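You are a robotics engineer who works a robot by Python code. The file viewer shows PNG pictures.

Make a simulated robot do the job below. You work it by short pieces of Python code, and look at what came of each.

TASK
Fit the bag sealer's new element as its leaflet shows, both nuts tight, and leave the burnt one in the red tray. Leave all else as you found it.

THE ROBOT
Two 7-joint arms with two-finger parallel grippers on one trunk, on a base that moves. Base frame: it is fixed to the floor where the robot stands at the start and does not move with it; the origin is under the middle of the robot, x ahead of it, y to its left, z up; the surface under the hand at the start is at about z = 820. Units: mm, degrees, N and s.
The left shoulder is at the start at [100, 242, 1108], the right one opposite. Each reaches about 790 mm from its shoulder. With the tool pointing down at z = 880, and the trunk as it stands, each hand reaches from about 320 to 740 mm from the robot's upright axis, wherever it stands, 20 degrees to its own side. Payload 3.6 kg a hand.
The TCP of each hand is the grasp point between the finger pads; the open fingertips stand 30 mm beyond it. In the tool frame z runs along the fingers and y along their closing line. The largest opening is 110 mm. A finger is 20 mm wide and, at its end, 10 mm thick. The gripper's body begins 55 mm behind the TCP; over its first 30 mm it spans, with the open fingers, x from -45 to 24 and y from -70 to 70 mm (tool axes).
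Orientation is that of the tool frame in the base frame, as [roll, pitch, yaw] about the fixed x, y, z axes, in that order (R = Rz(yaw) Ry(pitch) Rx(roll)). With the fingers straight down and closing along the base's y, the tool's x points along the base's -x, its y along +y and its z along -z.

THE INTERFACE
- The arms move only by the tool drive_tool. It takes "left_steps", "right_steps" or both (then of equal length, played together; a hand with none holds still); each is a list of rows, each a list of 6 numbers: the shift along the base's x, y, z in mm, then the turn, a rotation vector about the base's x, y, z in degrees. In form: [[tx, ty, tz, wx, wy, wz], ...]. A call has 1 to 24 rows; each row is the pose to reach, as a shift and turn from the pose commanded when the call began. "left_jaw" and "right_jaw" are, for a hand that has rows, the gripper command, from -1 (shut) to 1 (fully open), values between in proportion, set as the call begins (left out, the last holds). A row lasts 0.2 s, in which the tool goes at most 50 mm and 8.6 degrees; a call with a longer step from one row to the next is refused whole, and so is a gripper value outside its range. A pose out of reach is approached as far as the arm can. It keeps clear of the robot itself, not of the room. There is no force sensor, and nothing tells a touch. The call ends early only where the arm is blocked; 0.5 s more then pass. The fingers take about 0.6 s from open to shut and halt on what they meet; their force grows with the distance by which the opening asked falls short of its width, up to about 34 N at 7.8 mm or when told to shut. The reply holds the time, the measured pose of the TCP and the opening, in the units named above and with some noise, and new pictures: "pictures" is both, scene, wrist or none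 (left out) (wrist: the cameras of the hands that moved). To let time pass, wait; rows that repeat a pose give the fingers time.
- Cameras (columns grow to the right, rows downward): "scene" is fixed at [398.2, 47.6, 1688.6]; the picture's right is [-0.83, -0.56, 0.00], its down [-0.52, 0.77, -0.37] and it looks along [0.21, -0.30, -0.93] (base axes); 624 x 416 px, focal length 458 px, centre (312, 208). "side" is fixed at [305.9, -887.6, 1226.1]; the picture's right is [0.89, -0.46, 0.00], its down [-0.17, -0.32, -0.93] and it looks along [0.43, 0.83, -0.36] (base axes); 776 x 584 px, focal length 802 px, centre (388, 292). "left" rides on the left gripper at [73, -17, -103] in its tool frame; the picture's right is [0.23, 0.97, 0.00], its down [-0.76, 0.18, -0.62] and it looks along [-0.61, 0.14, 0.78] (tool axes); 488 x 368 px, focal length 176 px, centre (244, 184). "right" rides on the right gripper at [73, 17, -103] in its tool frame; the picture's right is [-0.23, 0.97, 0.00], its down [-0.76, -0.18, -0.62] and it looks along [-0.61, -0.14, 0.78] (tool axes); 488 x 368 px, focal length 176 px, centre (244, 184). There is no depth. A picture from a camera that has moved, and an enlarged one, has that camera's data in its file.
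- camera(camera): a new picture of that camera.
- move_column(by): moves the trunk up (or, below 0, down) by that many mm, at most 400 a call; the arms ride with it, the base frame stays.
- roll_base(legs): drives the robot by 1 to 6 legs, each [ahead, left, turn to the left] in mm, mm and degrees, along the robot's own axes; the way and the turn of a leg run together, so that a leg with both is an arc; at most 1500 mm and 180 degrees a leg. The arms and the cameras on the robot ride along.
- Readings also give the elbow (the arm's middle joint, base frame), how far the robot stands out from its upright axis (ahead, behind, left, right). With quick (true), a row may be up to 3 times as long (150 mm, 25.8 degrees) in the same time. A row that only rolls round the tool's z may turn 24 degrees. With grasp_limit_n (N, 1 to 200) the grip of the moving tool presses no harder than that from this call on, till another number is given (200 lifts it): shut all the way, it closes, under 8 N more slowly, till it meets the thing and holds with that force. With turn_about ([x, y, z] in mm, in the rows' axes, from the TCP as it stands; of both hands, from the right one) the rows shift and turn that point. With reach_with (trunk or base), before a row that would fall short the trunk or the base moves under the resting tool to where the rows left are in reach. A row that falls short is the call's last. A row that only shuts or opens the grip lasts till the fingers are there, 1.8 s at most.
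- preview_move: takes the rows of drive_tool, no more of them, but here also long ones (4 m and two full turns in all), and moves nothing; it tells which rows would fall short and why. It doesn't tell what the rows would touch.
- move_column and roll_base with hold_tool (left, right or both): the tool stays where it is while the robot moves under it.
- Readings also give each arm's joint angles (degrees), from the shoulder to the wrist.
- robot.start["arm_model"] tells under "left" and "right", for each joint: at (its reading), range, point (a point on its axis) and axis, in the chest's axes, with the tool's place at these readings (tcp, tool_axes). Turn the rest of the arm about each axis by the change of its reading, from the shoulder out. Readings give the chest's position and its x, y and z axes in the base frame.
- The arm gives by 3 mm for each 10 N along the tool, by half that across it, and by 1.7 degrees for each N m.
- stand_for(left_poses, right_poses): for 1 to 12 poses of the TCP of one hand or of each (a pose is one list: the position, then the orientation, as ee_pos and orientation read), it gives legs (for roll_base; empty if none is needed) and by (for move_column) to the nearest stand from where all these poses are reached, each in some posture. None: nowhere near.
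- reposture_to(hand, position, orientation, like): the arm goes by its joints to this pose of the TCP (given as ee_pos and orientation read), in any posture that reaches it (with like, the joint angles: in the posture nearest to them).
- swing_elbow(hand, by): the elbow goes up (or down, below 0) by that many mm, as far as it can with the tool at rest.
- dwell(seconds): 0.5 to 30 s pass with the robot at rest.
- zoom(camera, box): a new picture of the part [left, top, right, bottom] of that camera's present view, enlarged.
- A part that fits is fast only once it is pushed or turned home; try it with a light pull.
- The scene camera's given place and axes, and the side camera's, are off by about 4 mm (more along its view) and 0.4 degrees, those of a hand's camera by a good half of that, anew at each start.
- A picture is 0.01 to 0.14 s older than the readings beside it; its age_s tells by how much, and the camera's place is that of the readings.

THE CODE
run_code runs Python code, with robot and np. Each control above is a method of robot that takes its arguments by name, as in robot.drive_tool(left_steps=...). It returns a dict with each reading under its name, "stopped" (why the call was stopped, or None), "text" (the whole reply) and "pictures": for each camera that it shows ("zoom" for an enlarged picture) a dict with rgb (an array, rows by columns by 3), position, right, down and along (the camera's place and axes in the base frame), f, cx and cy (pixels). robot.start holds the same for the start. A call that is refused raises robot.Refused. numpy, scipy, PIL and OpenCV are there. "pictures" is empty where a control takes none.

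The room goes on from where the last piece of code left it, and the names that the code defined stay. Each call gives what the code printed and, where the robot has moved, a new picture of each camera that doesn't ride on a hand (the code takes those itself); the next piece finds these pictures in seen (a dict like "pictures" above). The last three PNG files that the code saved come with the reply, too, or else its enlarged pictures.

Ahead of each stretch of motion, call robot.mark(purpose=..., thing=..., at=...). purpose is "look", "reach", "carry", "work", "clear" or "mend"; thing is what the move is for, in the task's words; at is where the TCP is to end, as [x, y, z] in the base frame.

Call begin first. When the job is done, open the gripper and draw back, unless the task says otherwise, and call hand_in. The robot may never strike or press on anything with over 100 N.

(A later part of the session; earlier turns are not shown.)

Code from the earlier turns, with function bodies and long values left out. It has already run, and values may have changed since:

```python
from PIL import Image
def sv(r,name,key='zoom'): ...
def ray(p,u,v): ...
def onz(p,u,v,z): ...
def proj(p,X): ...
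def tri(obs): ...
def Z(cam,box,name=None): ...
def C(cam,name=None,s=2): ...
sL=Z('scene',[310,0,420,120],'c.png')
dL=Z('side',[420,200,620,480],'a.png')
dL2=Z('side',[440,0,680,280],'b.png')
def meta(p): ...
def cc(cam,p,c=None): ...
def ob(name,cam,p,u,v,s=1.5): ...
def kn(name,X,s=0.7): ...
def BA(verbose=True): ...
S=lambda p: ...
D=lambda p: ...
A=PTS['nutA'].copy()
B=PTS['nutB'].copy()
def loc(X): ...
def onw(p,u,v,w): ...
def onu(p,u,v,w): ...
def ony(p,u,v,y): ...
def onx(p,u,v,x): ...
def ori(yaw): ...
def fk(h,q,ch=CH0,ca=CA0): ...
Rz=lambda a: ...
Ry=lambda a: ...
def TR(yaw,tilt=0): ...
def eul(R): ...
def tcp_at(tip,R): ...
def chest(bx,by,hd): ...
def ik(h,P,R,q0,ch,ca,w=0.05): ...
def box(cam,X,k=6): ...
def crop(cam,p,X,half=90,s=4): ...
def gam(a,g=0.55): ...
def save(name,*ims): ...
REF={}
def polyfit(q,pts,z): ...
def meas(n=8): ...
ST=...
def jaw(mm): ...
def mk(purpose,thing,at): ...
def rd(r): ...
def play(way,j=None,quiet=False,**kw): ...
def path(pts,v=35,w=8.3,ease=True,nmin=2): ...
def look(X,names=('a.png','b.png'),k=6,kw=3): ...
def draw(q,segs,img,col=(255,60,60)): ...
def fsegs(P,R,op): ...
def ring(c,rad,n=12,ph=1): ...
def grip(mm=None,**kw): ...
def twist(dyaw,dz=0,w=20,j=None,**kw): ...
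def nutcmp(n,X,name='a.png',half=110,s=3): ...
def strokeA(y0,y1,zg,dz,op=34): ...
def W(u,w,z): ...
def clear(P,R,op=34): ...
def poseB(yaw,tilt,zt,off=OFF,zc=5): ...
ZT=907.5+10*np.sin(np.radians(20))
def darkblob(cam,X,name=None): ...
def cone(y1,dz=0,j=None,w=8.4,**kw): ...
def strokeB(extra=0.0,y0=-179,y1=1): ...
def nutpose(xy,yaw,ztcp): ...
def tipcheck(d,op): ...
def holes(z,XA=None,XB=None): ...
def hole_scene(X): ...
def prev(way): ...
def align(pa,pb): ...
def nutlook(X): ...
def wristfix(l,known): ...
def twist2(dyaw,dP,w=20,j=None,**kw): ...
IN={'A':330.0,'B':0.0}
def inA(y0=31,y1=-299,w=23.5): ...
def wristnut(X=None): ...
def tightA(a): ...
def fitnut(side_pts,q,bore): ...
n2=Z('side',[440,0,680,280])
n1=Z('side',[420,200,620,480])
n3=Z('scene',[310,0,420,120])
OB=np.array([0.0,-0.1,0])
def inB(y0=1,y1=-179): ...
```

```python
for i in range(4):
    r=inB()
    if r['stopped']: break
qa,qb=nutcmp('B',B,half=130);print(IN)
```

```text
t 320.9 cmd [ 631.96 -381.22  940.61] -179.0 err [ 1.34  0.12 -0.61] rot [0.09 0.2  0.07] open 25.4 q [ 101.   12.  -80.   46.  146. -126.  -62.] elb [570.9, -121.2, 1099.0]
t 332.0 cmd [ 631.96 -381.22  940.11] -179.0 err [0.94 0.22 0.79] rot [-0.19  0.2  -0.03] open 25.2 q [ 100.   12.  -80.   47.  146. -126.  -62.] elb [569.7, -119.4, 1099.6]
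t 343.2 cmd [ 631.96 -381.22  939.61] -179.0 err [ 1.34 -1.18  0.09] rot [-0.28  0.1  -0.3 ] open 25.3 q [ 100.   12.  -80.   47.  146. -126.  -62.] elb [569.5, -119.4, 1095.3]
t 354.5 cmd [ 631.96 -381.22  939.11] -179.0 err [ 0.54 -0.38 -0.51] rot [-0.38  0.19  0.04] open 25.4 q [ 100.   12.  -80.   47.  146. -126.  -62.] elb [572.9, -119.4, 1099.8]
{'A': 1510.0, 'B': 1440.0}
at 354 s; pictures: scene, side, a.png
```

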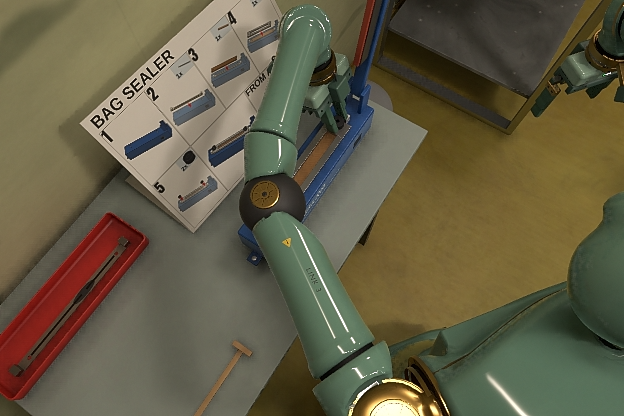

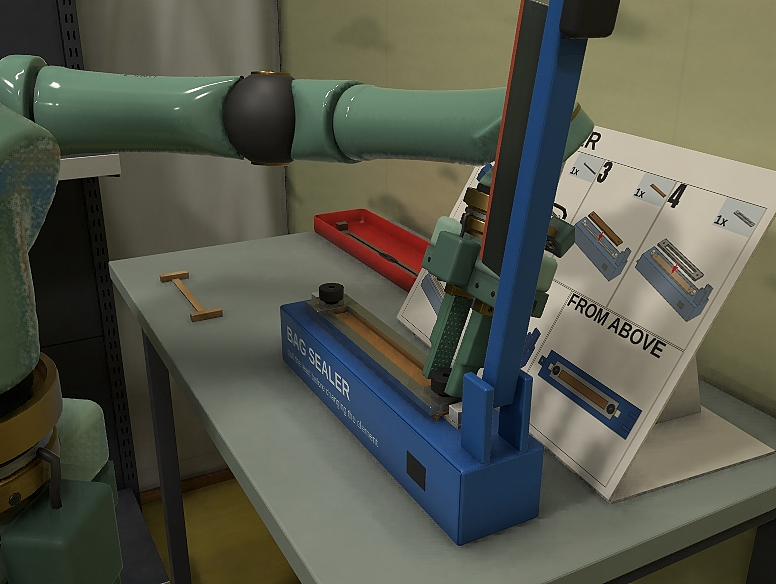

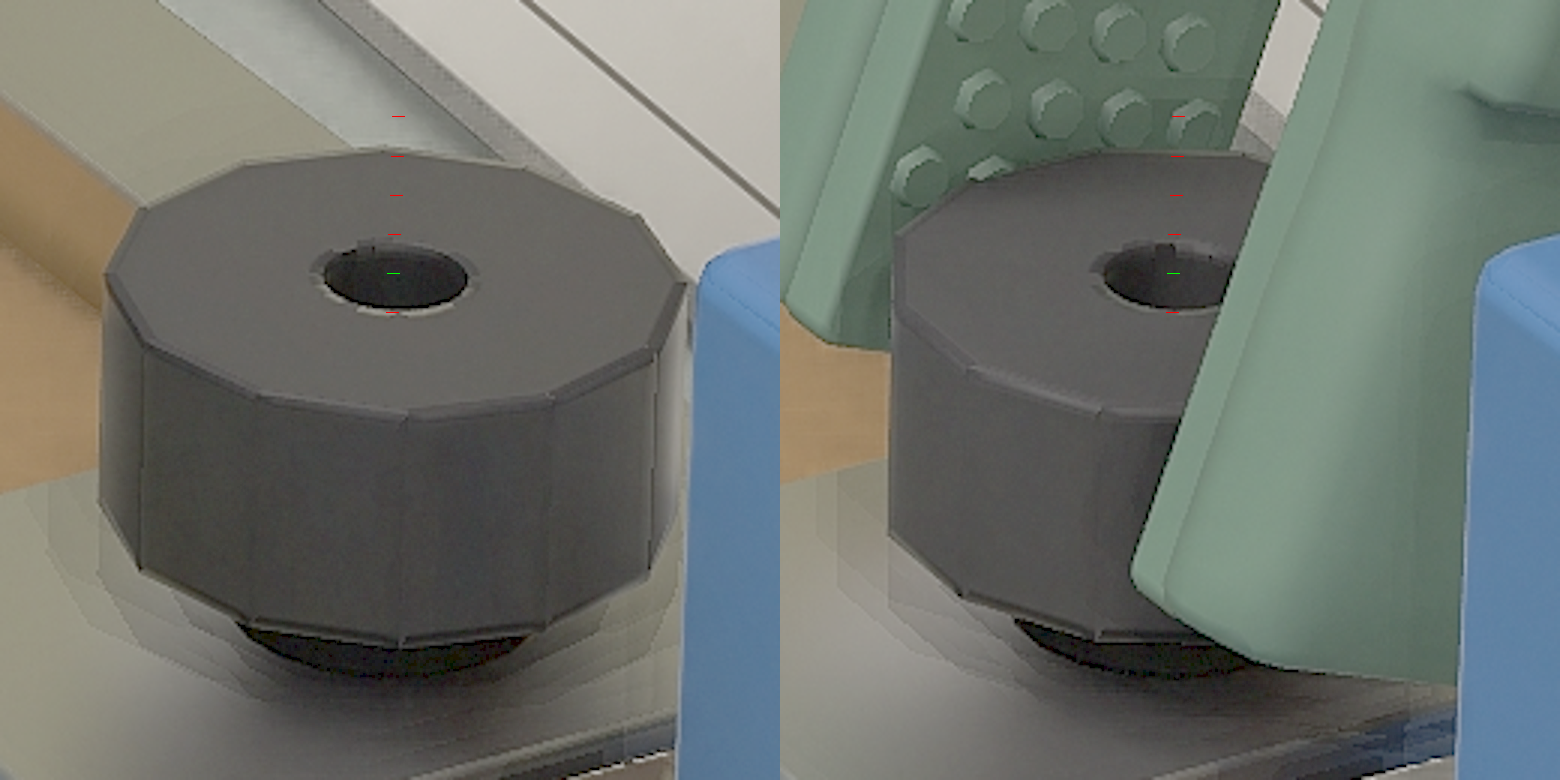

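```python
grip(34,quiet=True)
cone(-59,ZT-0.3-ST['zt'],quiet=True)
grip()
def tightB(a):
    w0=wristnut()
    r=cone(ST['yaw']-a,-0.05,w=5.5);IN['B']+=a
    w1=wristnut()
    Image.fromarray(np.hstack([gam(w0['rgb'],.5),gam(w1['rgb'],.5)])).resize((1756,662),Image.BICUBIC).save('b.png')
    qa,qb=nutcmp('B',B,half=130);print(IN);return r
r=tightB(50)
```

```text
t 359.4 cmd [ 619.17 -374.13  938.81] -59.0 err [-0.97 -0.47  0.39] rot [ 0.  -0.  -0.1] open 25.2 q [ 114.   29. -103.   94.  108.  -79.   66.] elb [598.6, -33.3, 1155.5]
t 361.7 cmd [ 626.27 -373.39  938.76] -109.0 err [ 0.03 -0.21  0.04] rot [ 0.19 -0.06  1.2 ] open 25.3 q [104.  30. -91.  82. 123. -85.   3.] elb [603.2, -26.4, 1118.8]
{'A': 1510.0, 'B': 1490.0}
at 362 s; pictures: scene, side, b.png, a.png
```

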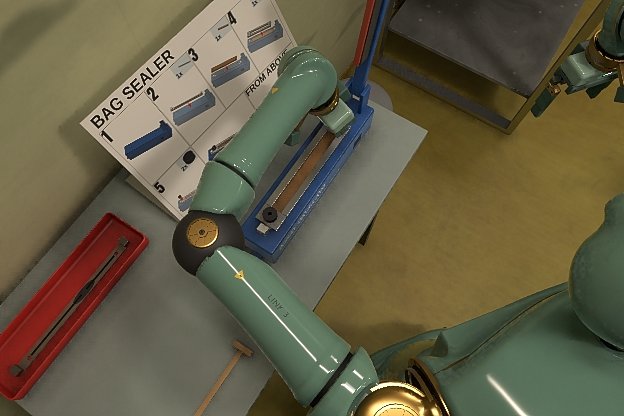

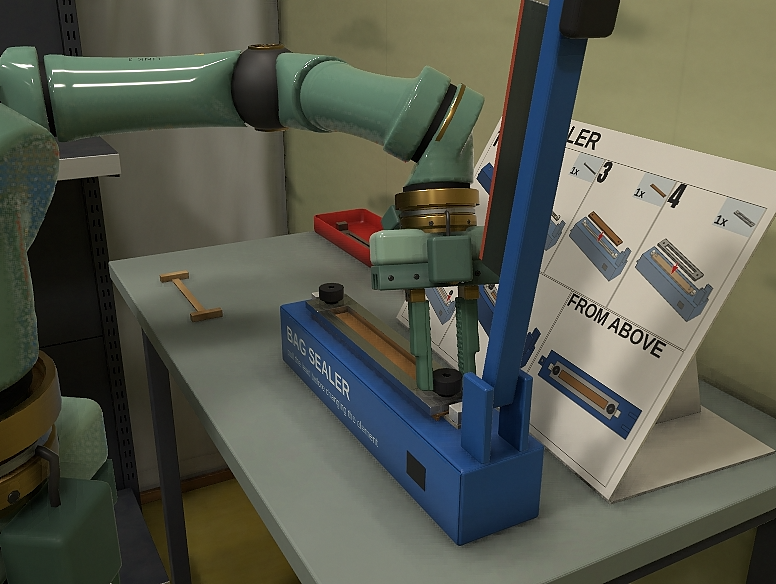

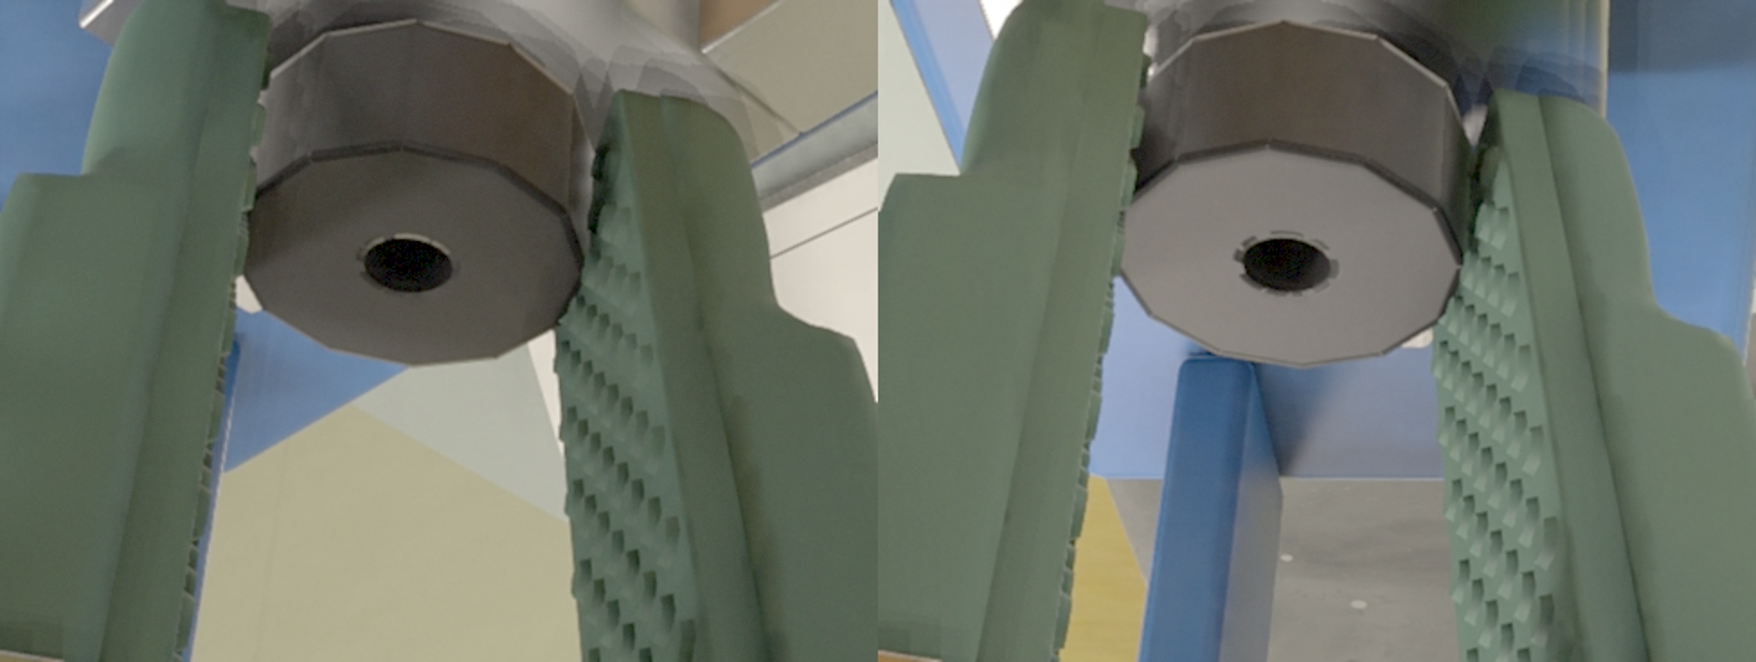

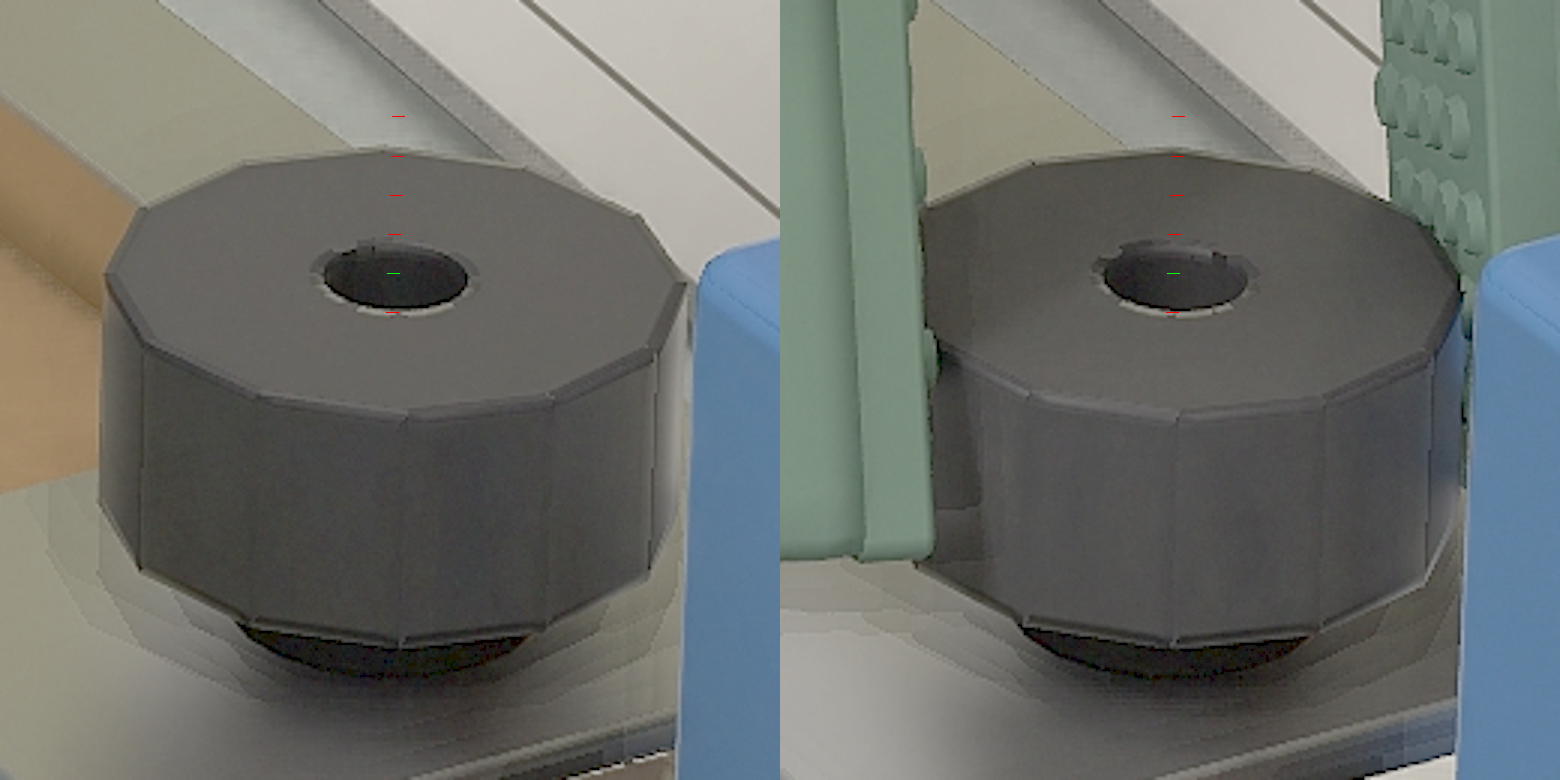

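```python
r=tightB(20)
```

```text
t 363.1 cmd [ 628.83 -374.81  938.71] -129.0 err [ 1.37 -0.79 -0.01] rot [-0.14 -0.01  0.53] open 25.8 q [102.  27. -86.  74. 131. -94. -19.] elb [600.6, -42.0, 1104.0]
{'A': 1510.0, 'B': 1510.0}
at 363 s; pictures: scene, side, b.png, a.png
```

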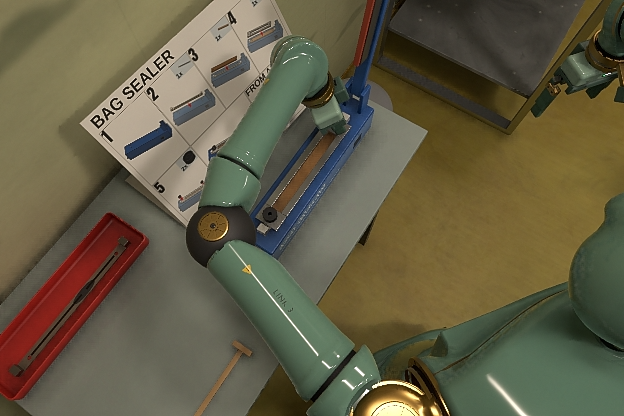

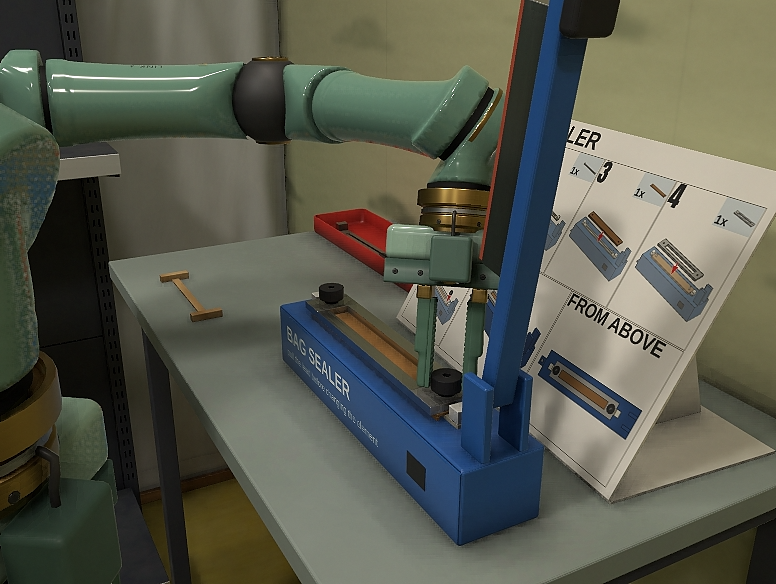

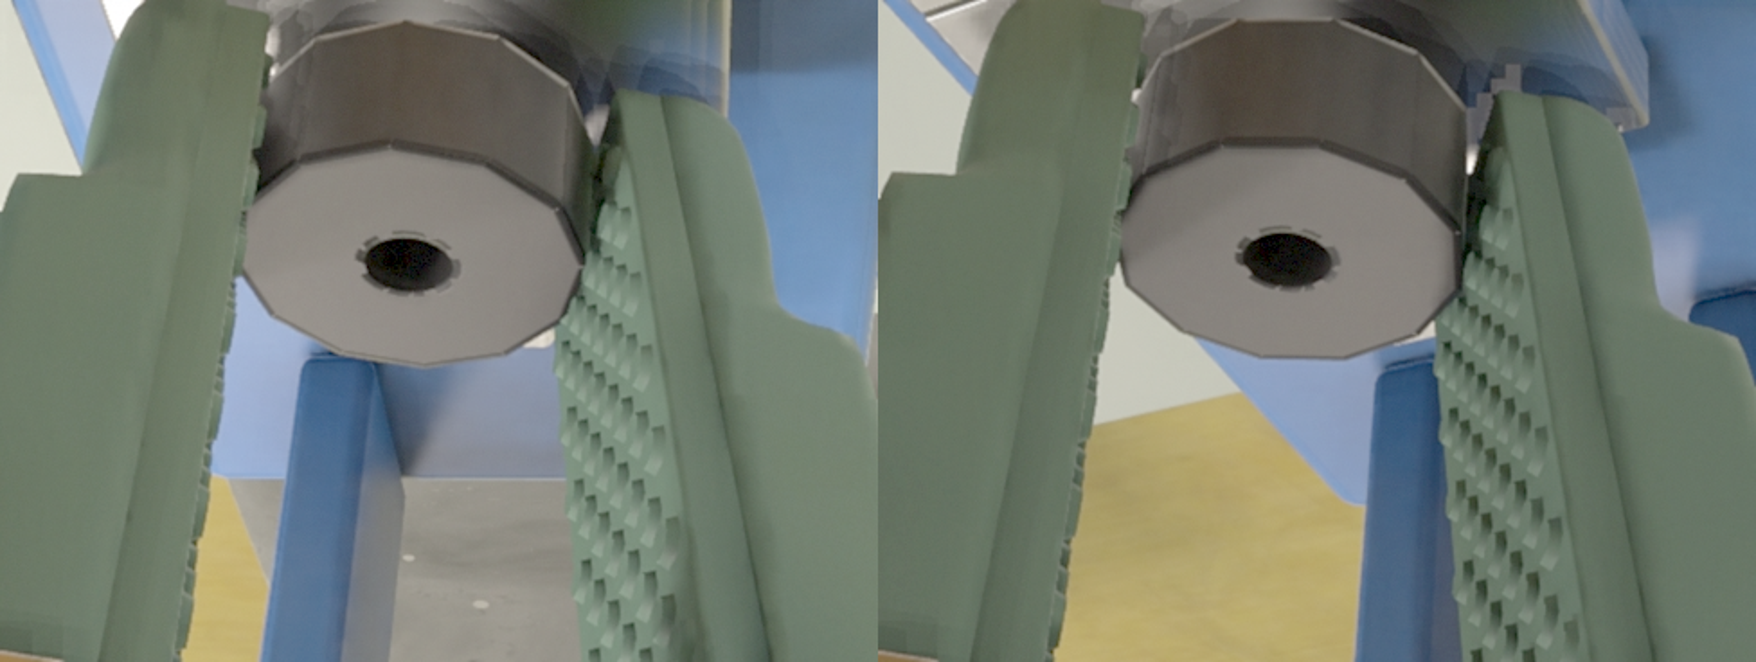

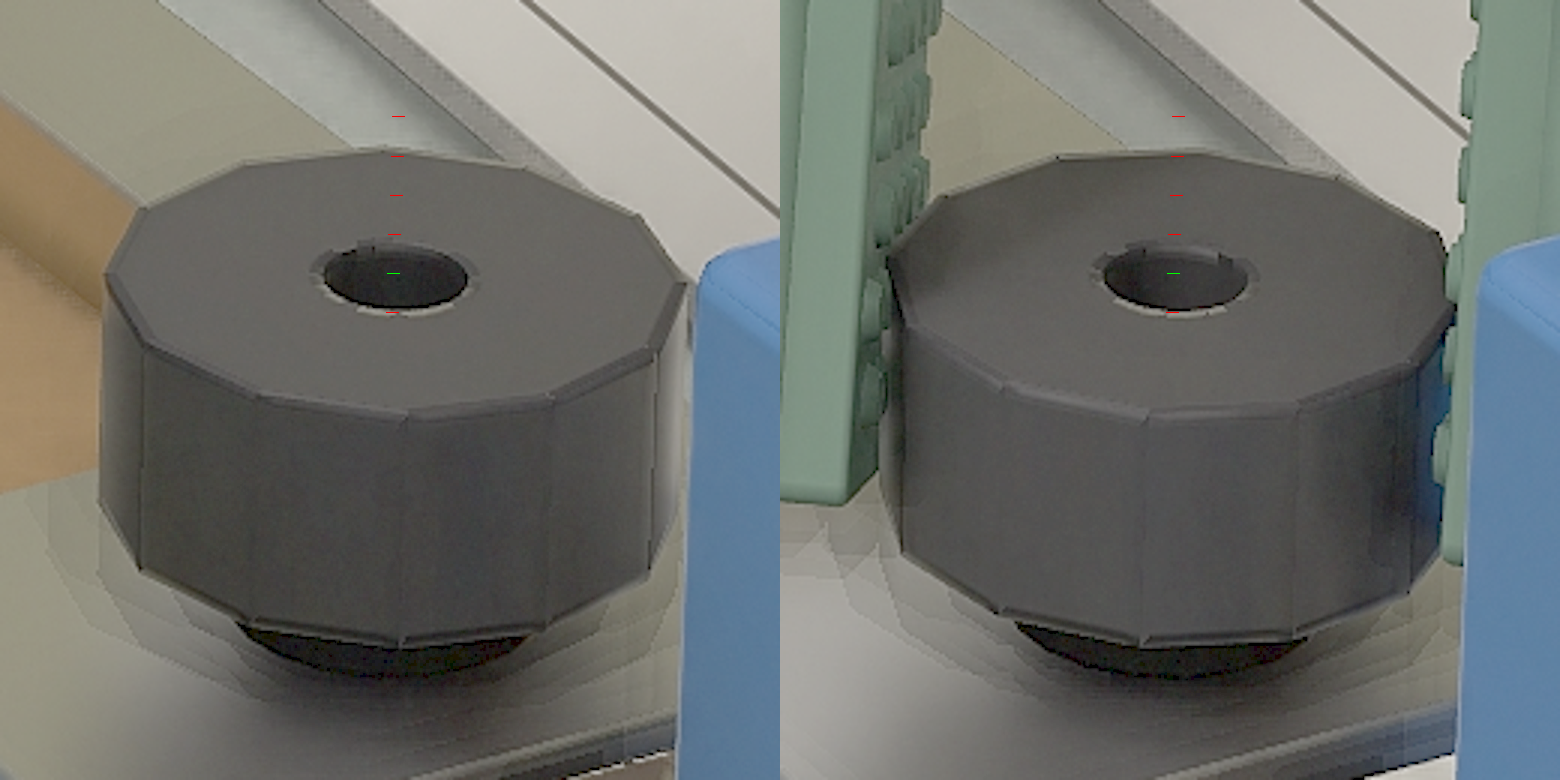

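```python
from scipy.ndimage import map_coordinates, gaussian_filter
def samp(cam,p,X,half=6.0,n=121):
    q=cc(cam,p);u,v=proj(q,X);s=q['f']/((X-q['position'])@q['along'])
    g=np.linspace(-half,half,n)*s;U,V=np.meshgrid(u+g-.5,v+g-.5)
    return map_coordinates(p['rgb'].astype(float).mean(2),[V,U],order=3),2*half/(n-1)
def edge(im,step,rows,sign):
    pr=im[:,45:76].mean(1);d=np.gradient(gaussian_filter(pr,1.0))*sign;k=rows[0]+np.argmax(d[rows[0]:rows[1]])
    w=np.clip(d[k-3:k+4],0,None);return (np.arange(k-3,k+4)@w/w.sum()-60)*step
for n,X in (('A',A),('B',B)):
    out=[]
    for p in [REF[n,'side']]+[Z('side',box('side',X+[i*.7,0,i*.37])) for i in range(4)]:
        im,st=samp('side',p,X);out.append(edge(im,st,(66,85),1))
    print(n,'near lip of bore, mm down in picture: first',round(out[0],3),'now',np.round(out[1:],3))
qa,qb=nutcmp('A',A)
```

```text
A near lip of bore, mm down in picture: first 1.192 now [1.22 1.24 1.23 1.23]
B near lip of bore, mm down in picture: first 1.61 now [1.66 1.67 1.66 1.66]
at 363 s; pictures: a.png
```

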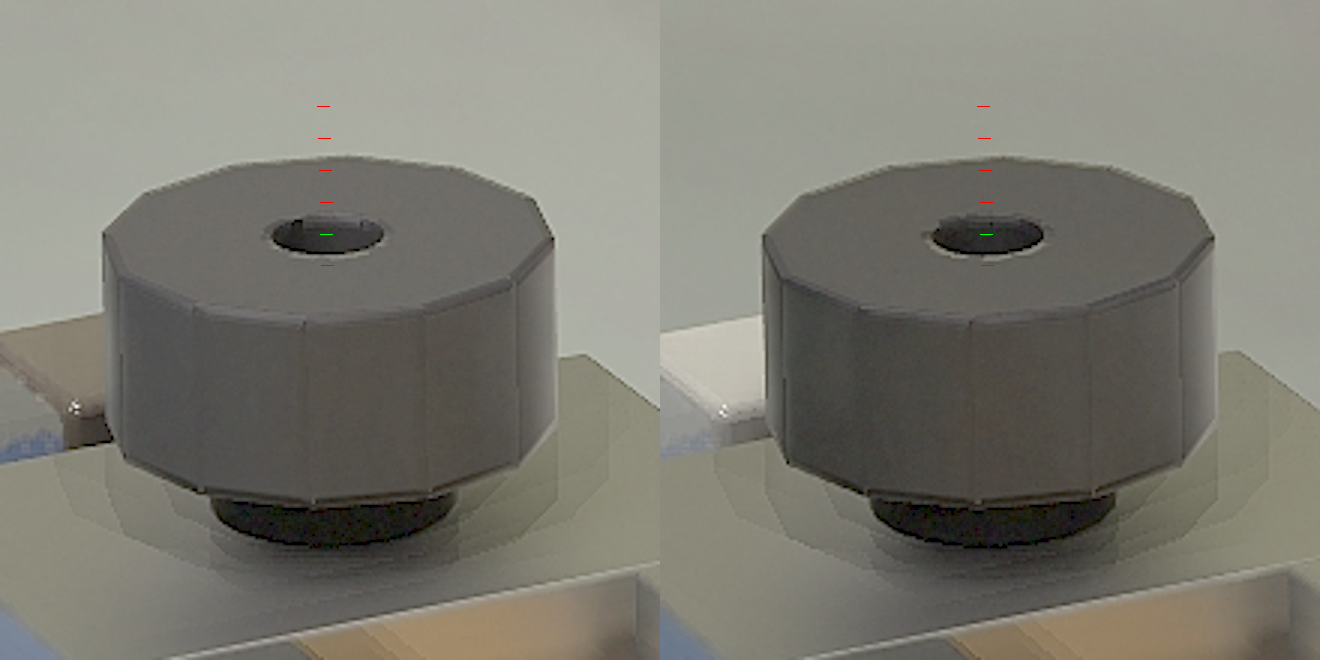

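```python
END=np.array([450,-240,1000.])
mk('clear','second nut',END)
grip(42,quiet=True)
P=ST['P'].copy()
w1=path([(P+[1,4,26],-129,20),(P+[-30,35,52],-116,15),([520,-280,998],-95,5),(END,-85,0)],v=35)
print([clear(p,TR(y,t),42)[1] for p,y,t in w1])
r=play(w1[:3],quiet=True)
r=play(w1[3:],j=1.0)
Z('scene',[225,85,395,270],'a.png');Z('side',[270,260,560,480],'b.png');Z('scene',[0,195,280,416],'c.png');
```

```text
[22.9, 38.9, 55.6, 75.4, 99.7, 127.3, 156.4, 186.3, 201.3]
t 366.4 cmd [ 450. -240. 1000.] -85.0 err [-2.2  0.2  0.1] rot [-0.09 -0.11  0.1 ] open 109.7 q [ 134.   34. -106.  127.  140.  -92.   65.] elb [577.2, 14.8, 1244.9]
at 366 s; pictures: scene, side, a.png, b.png, c.png
```

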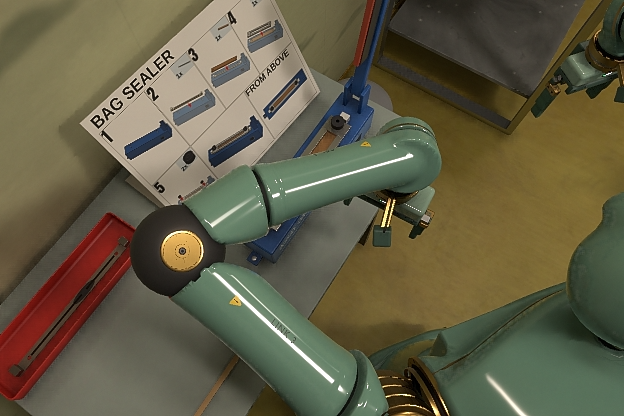

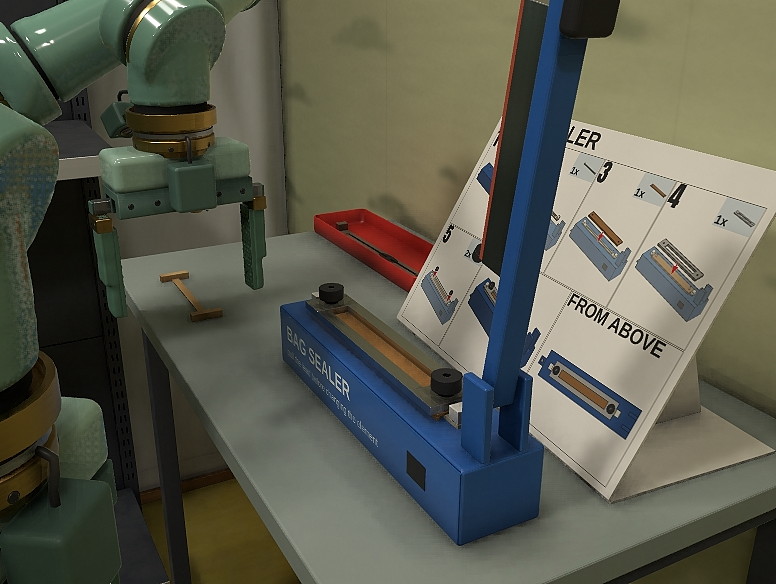

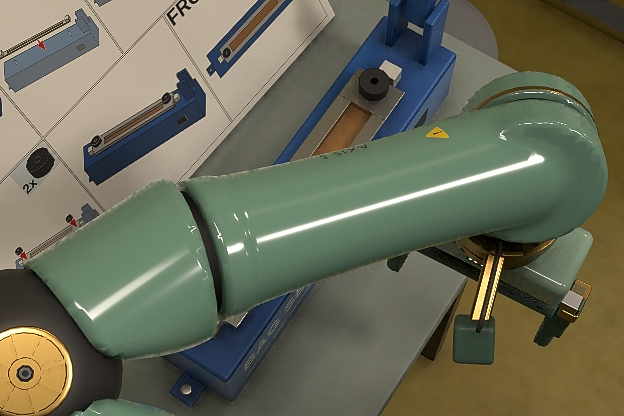

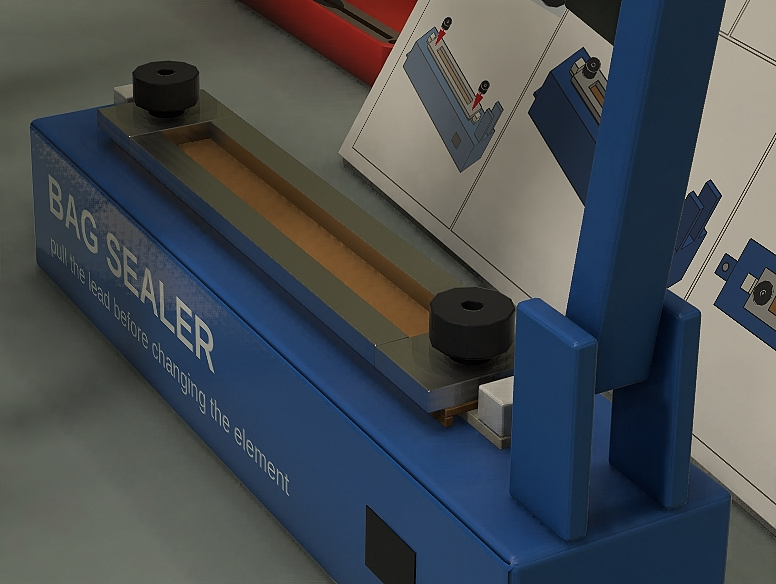

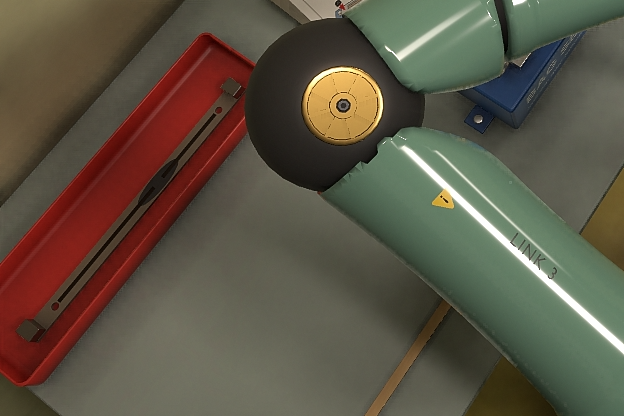

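Request:
hand_in()

```text
Handed in.
```

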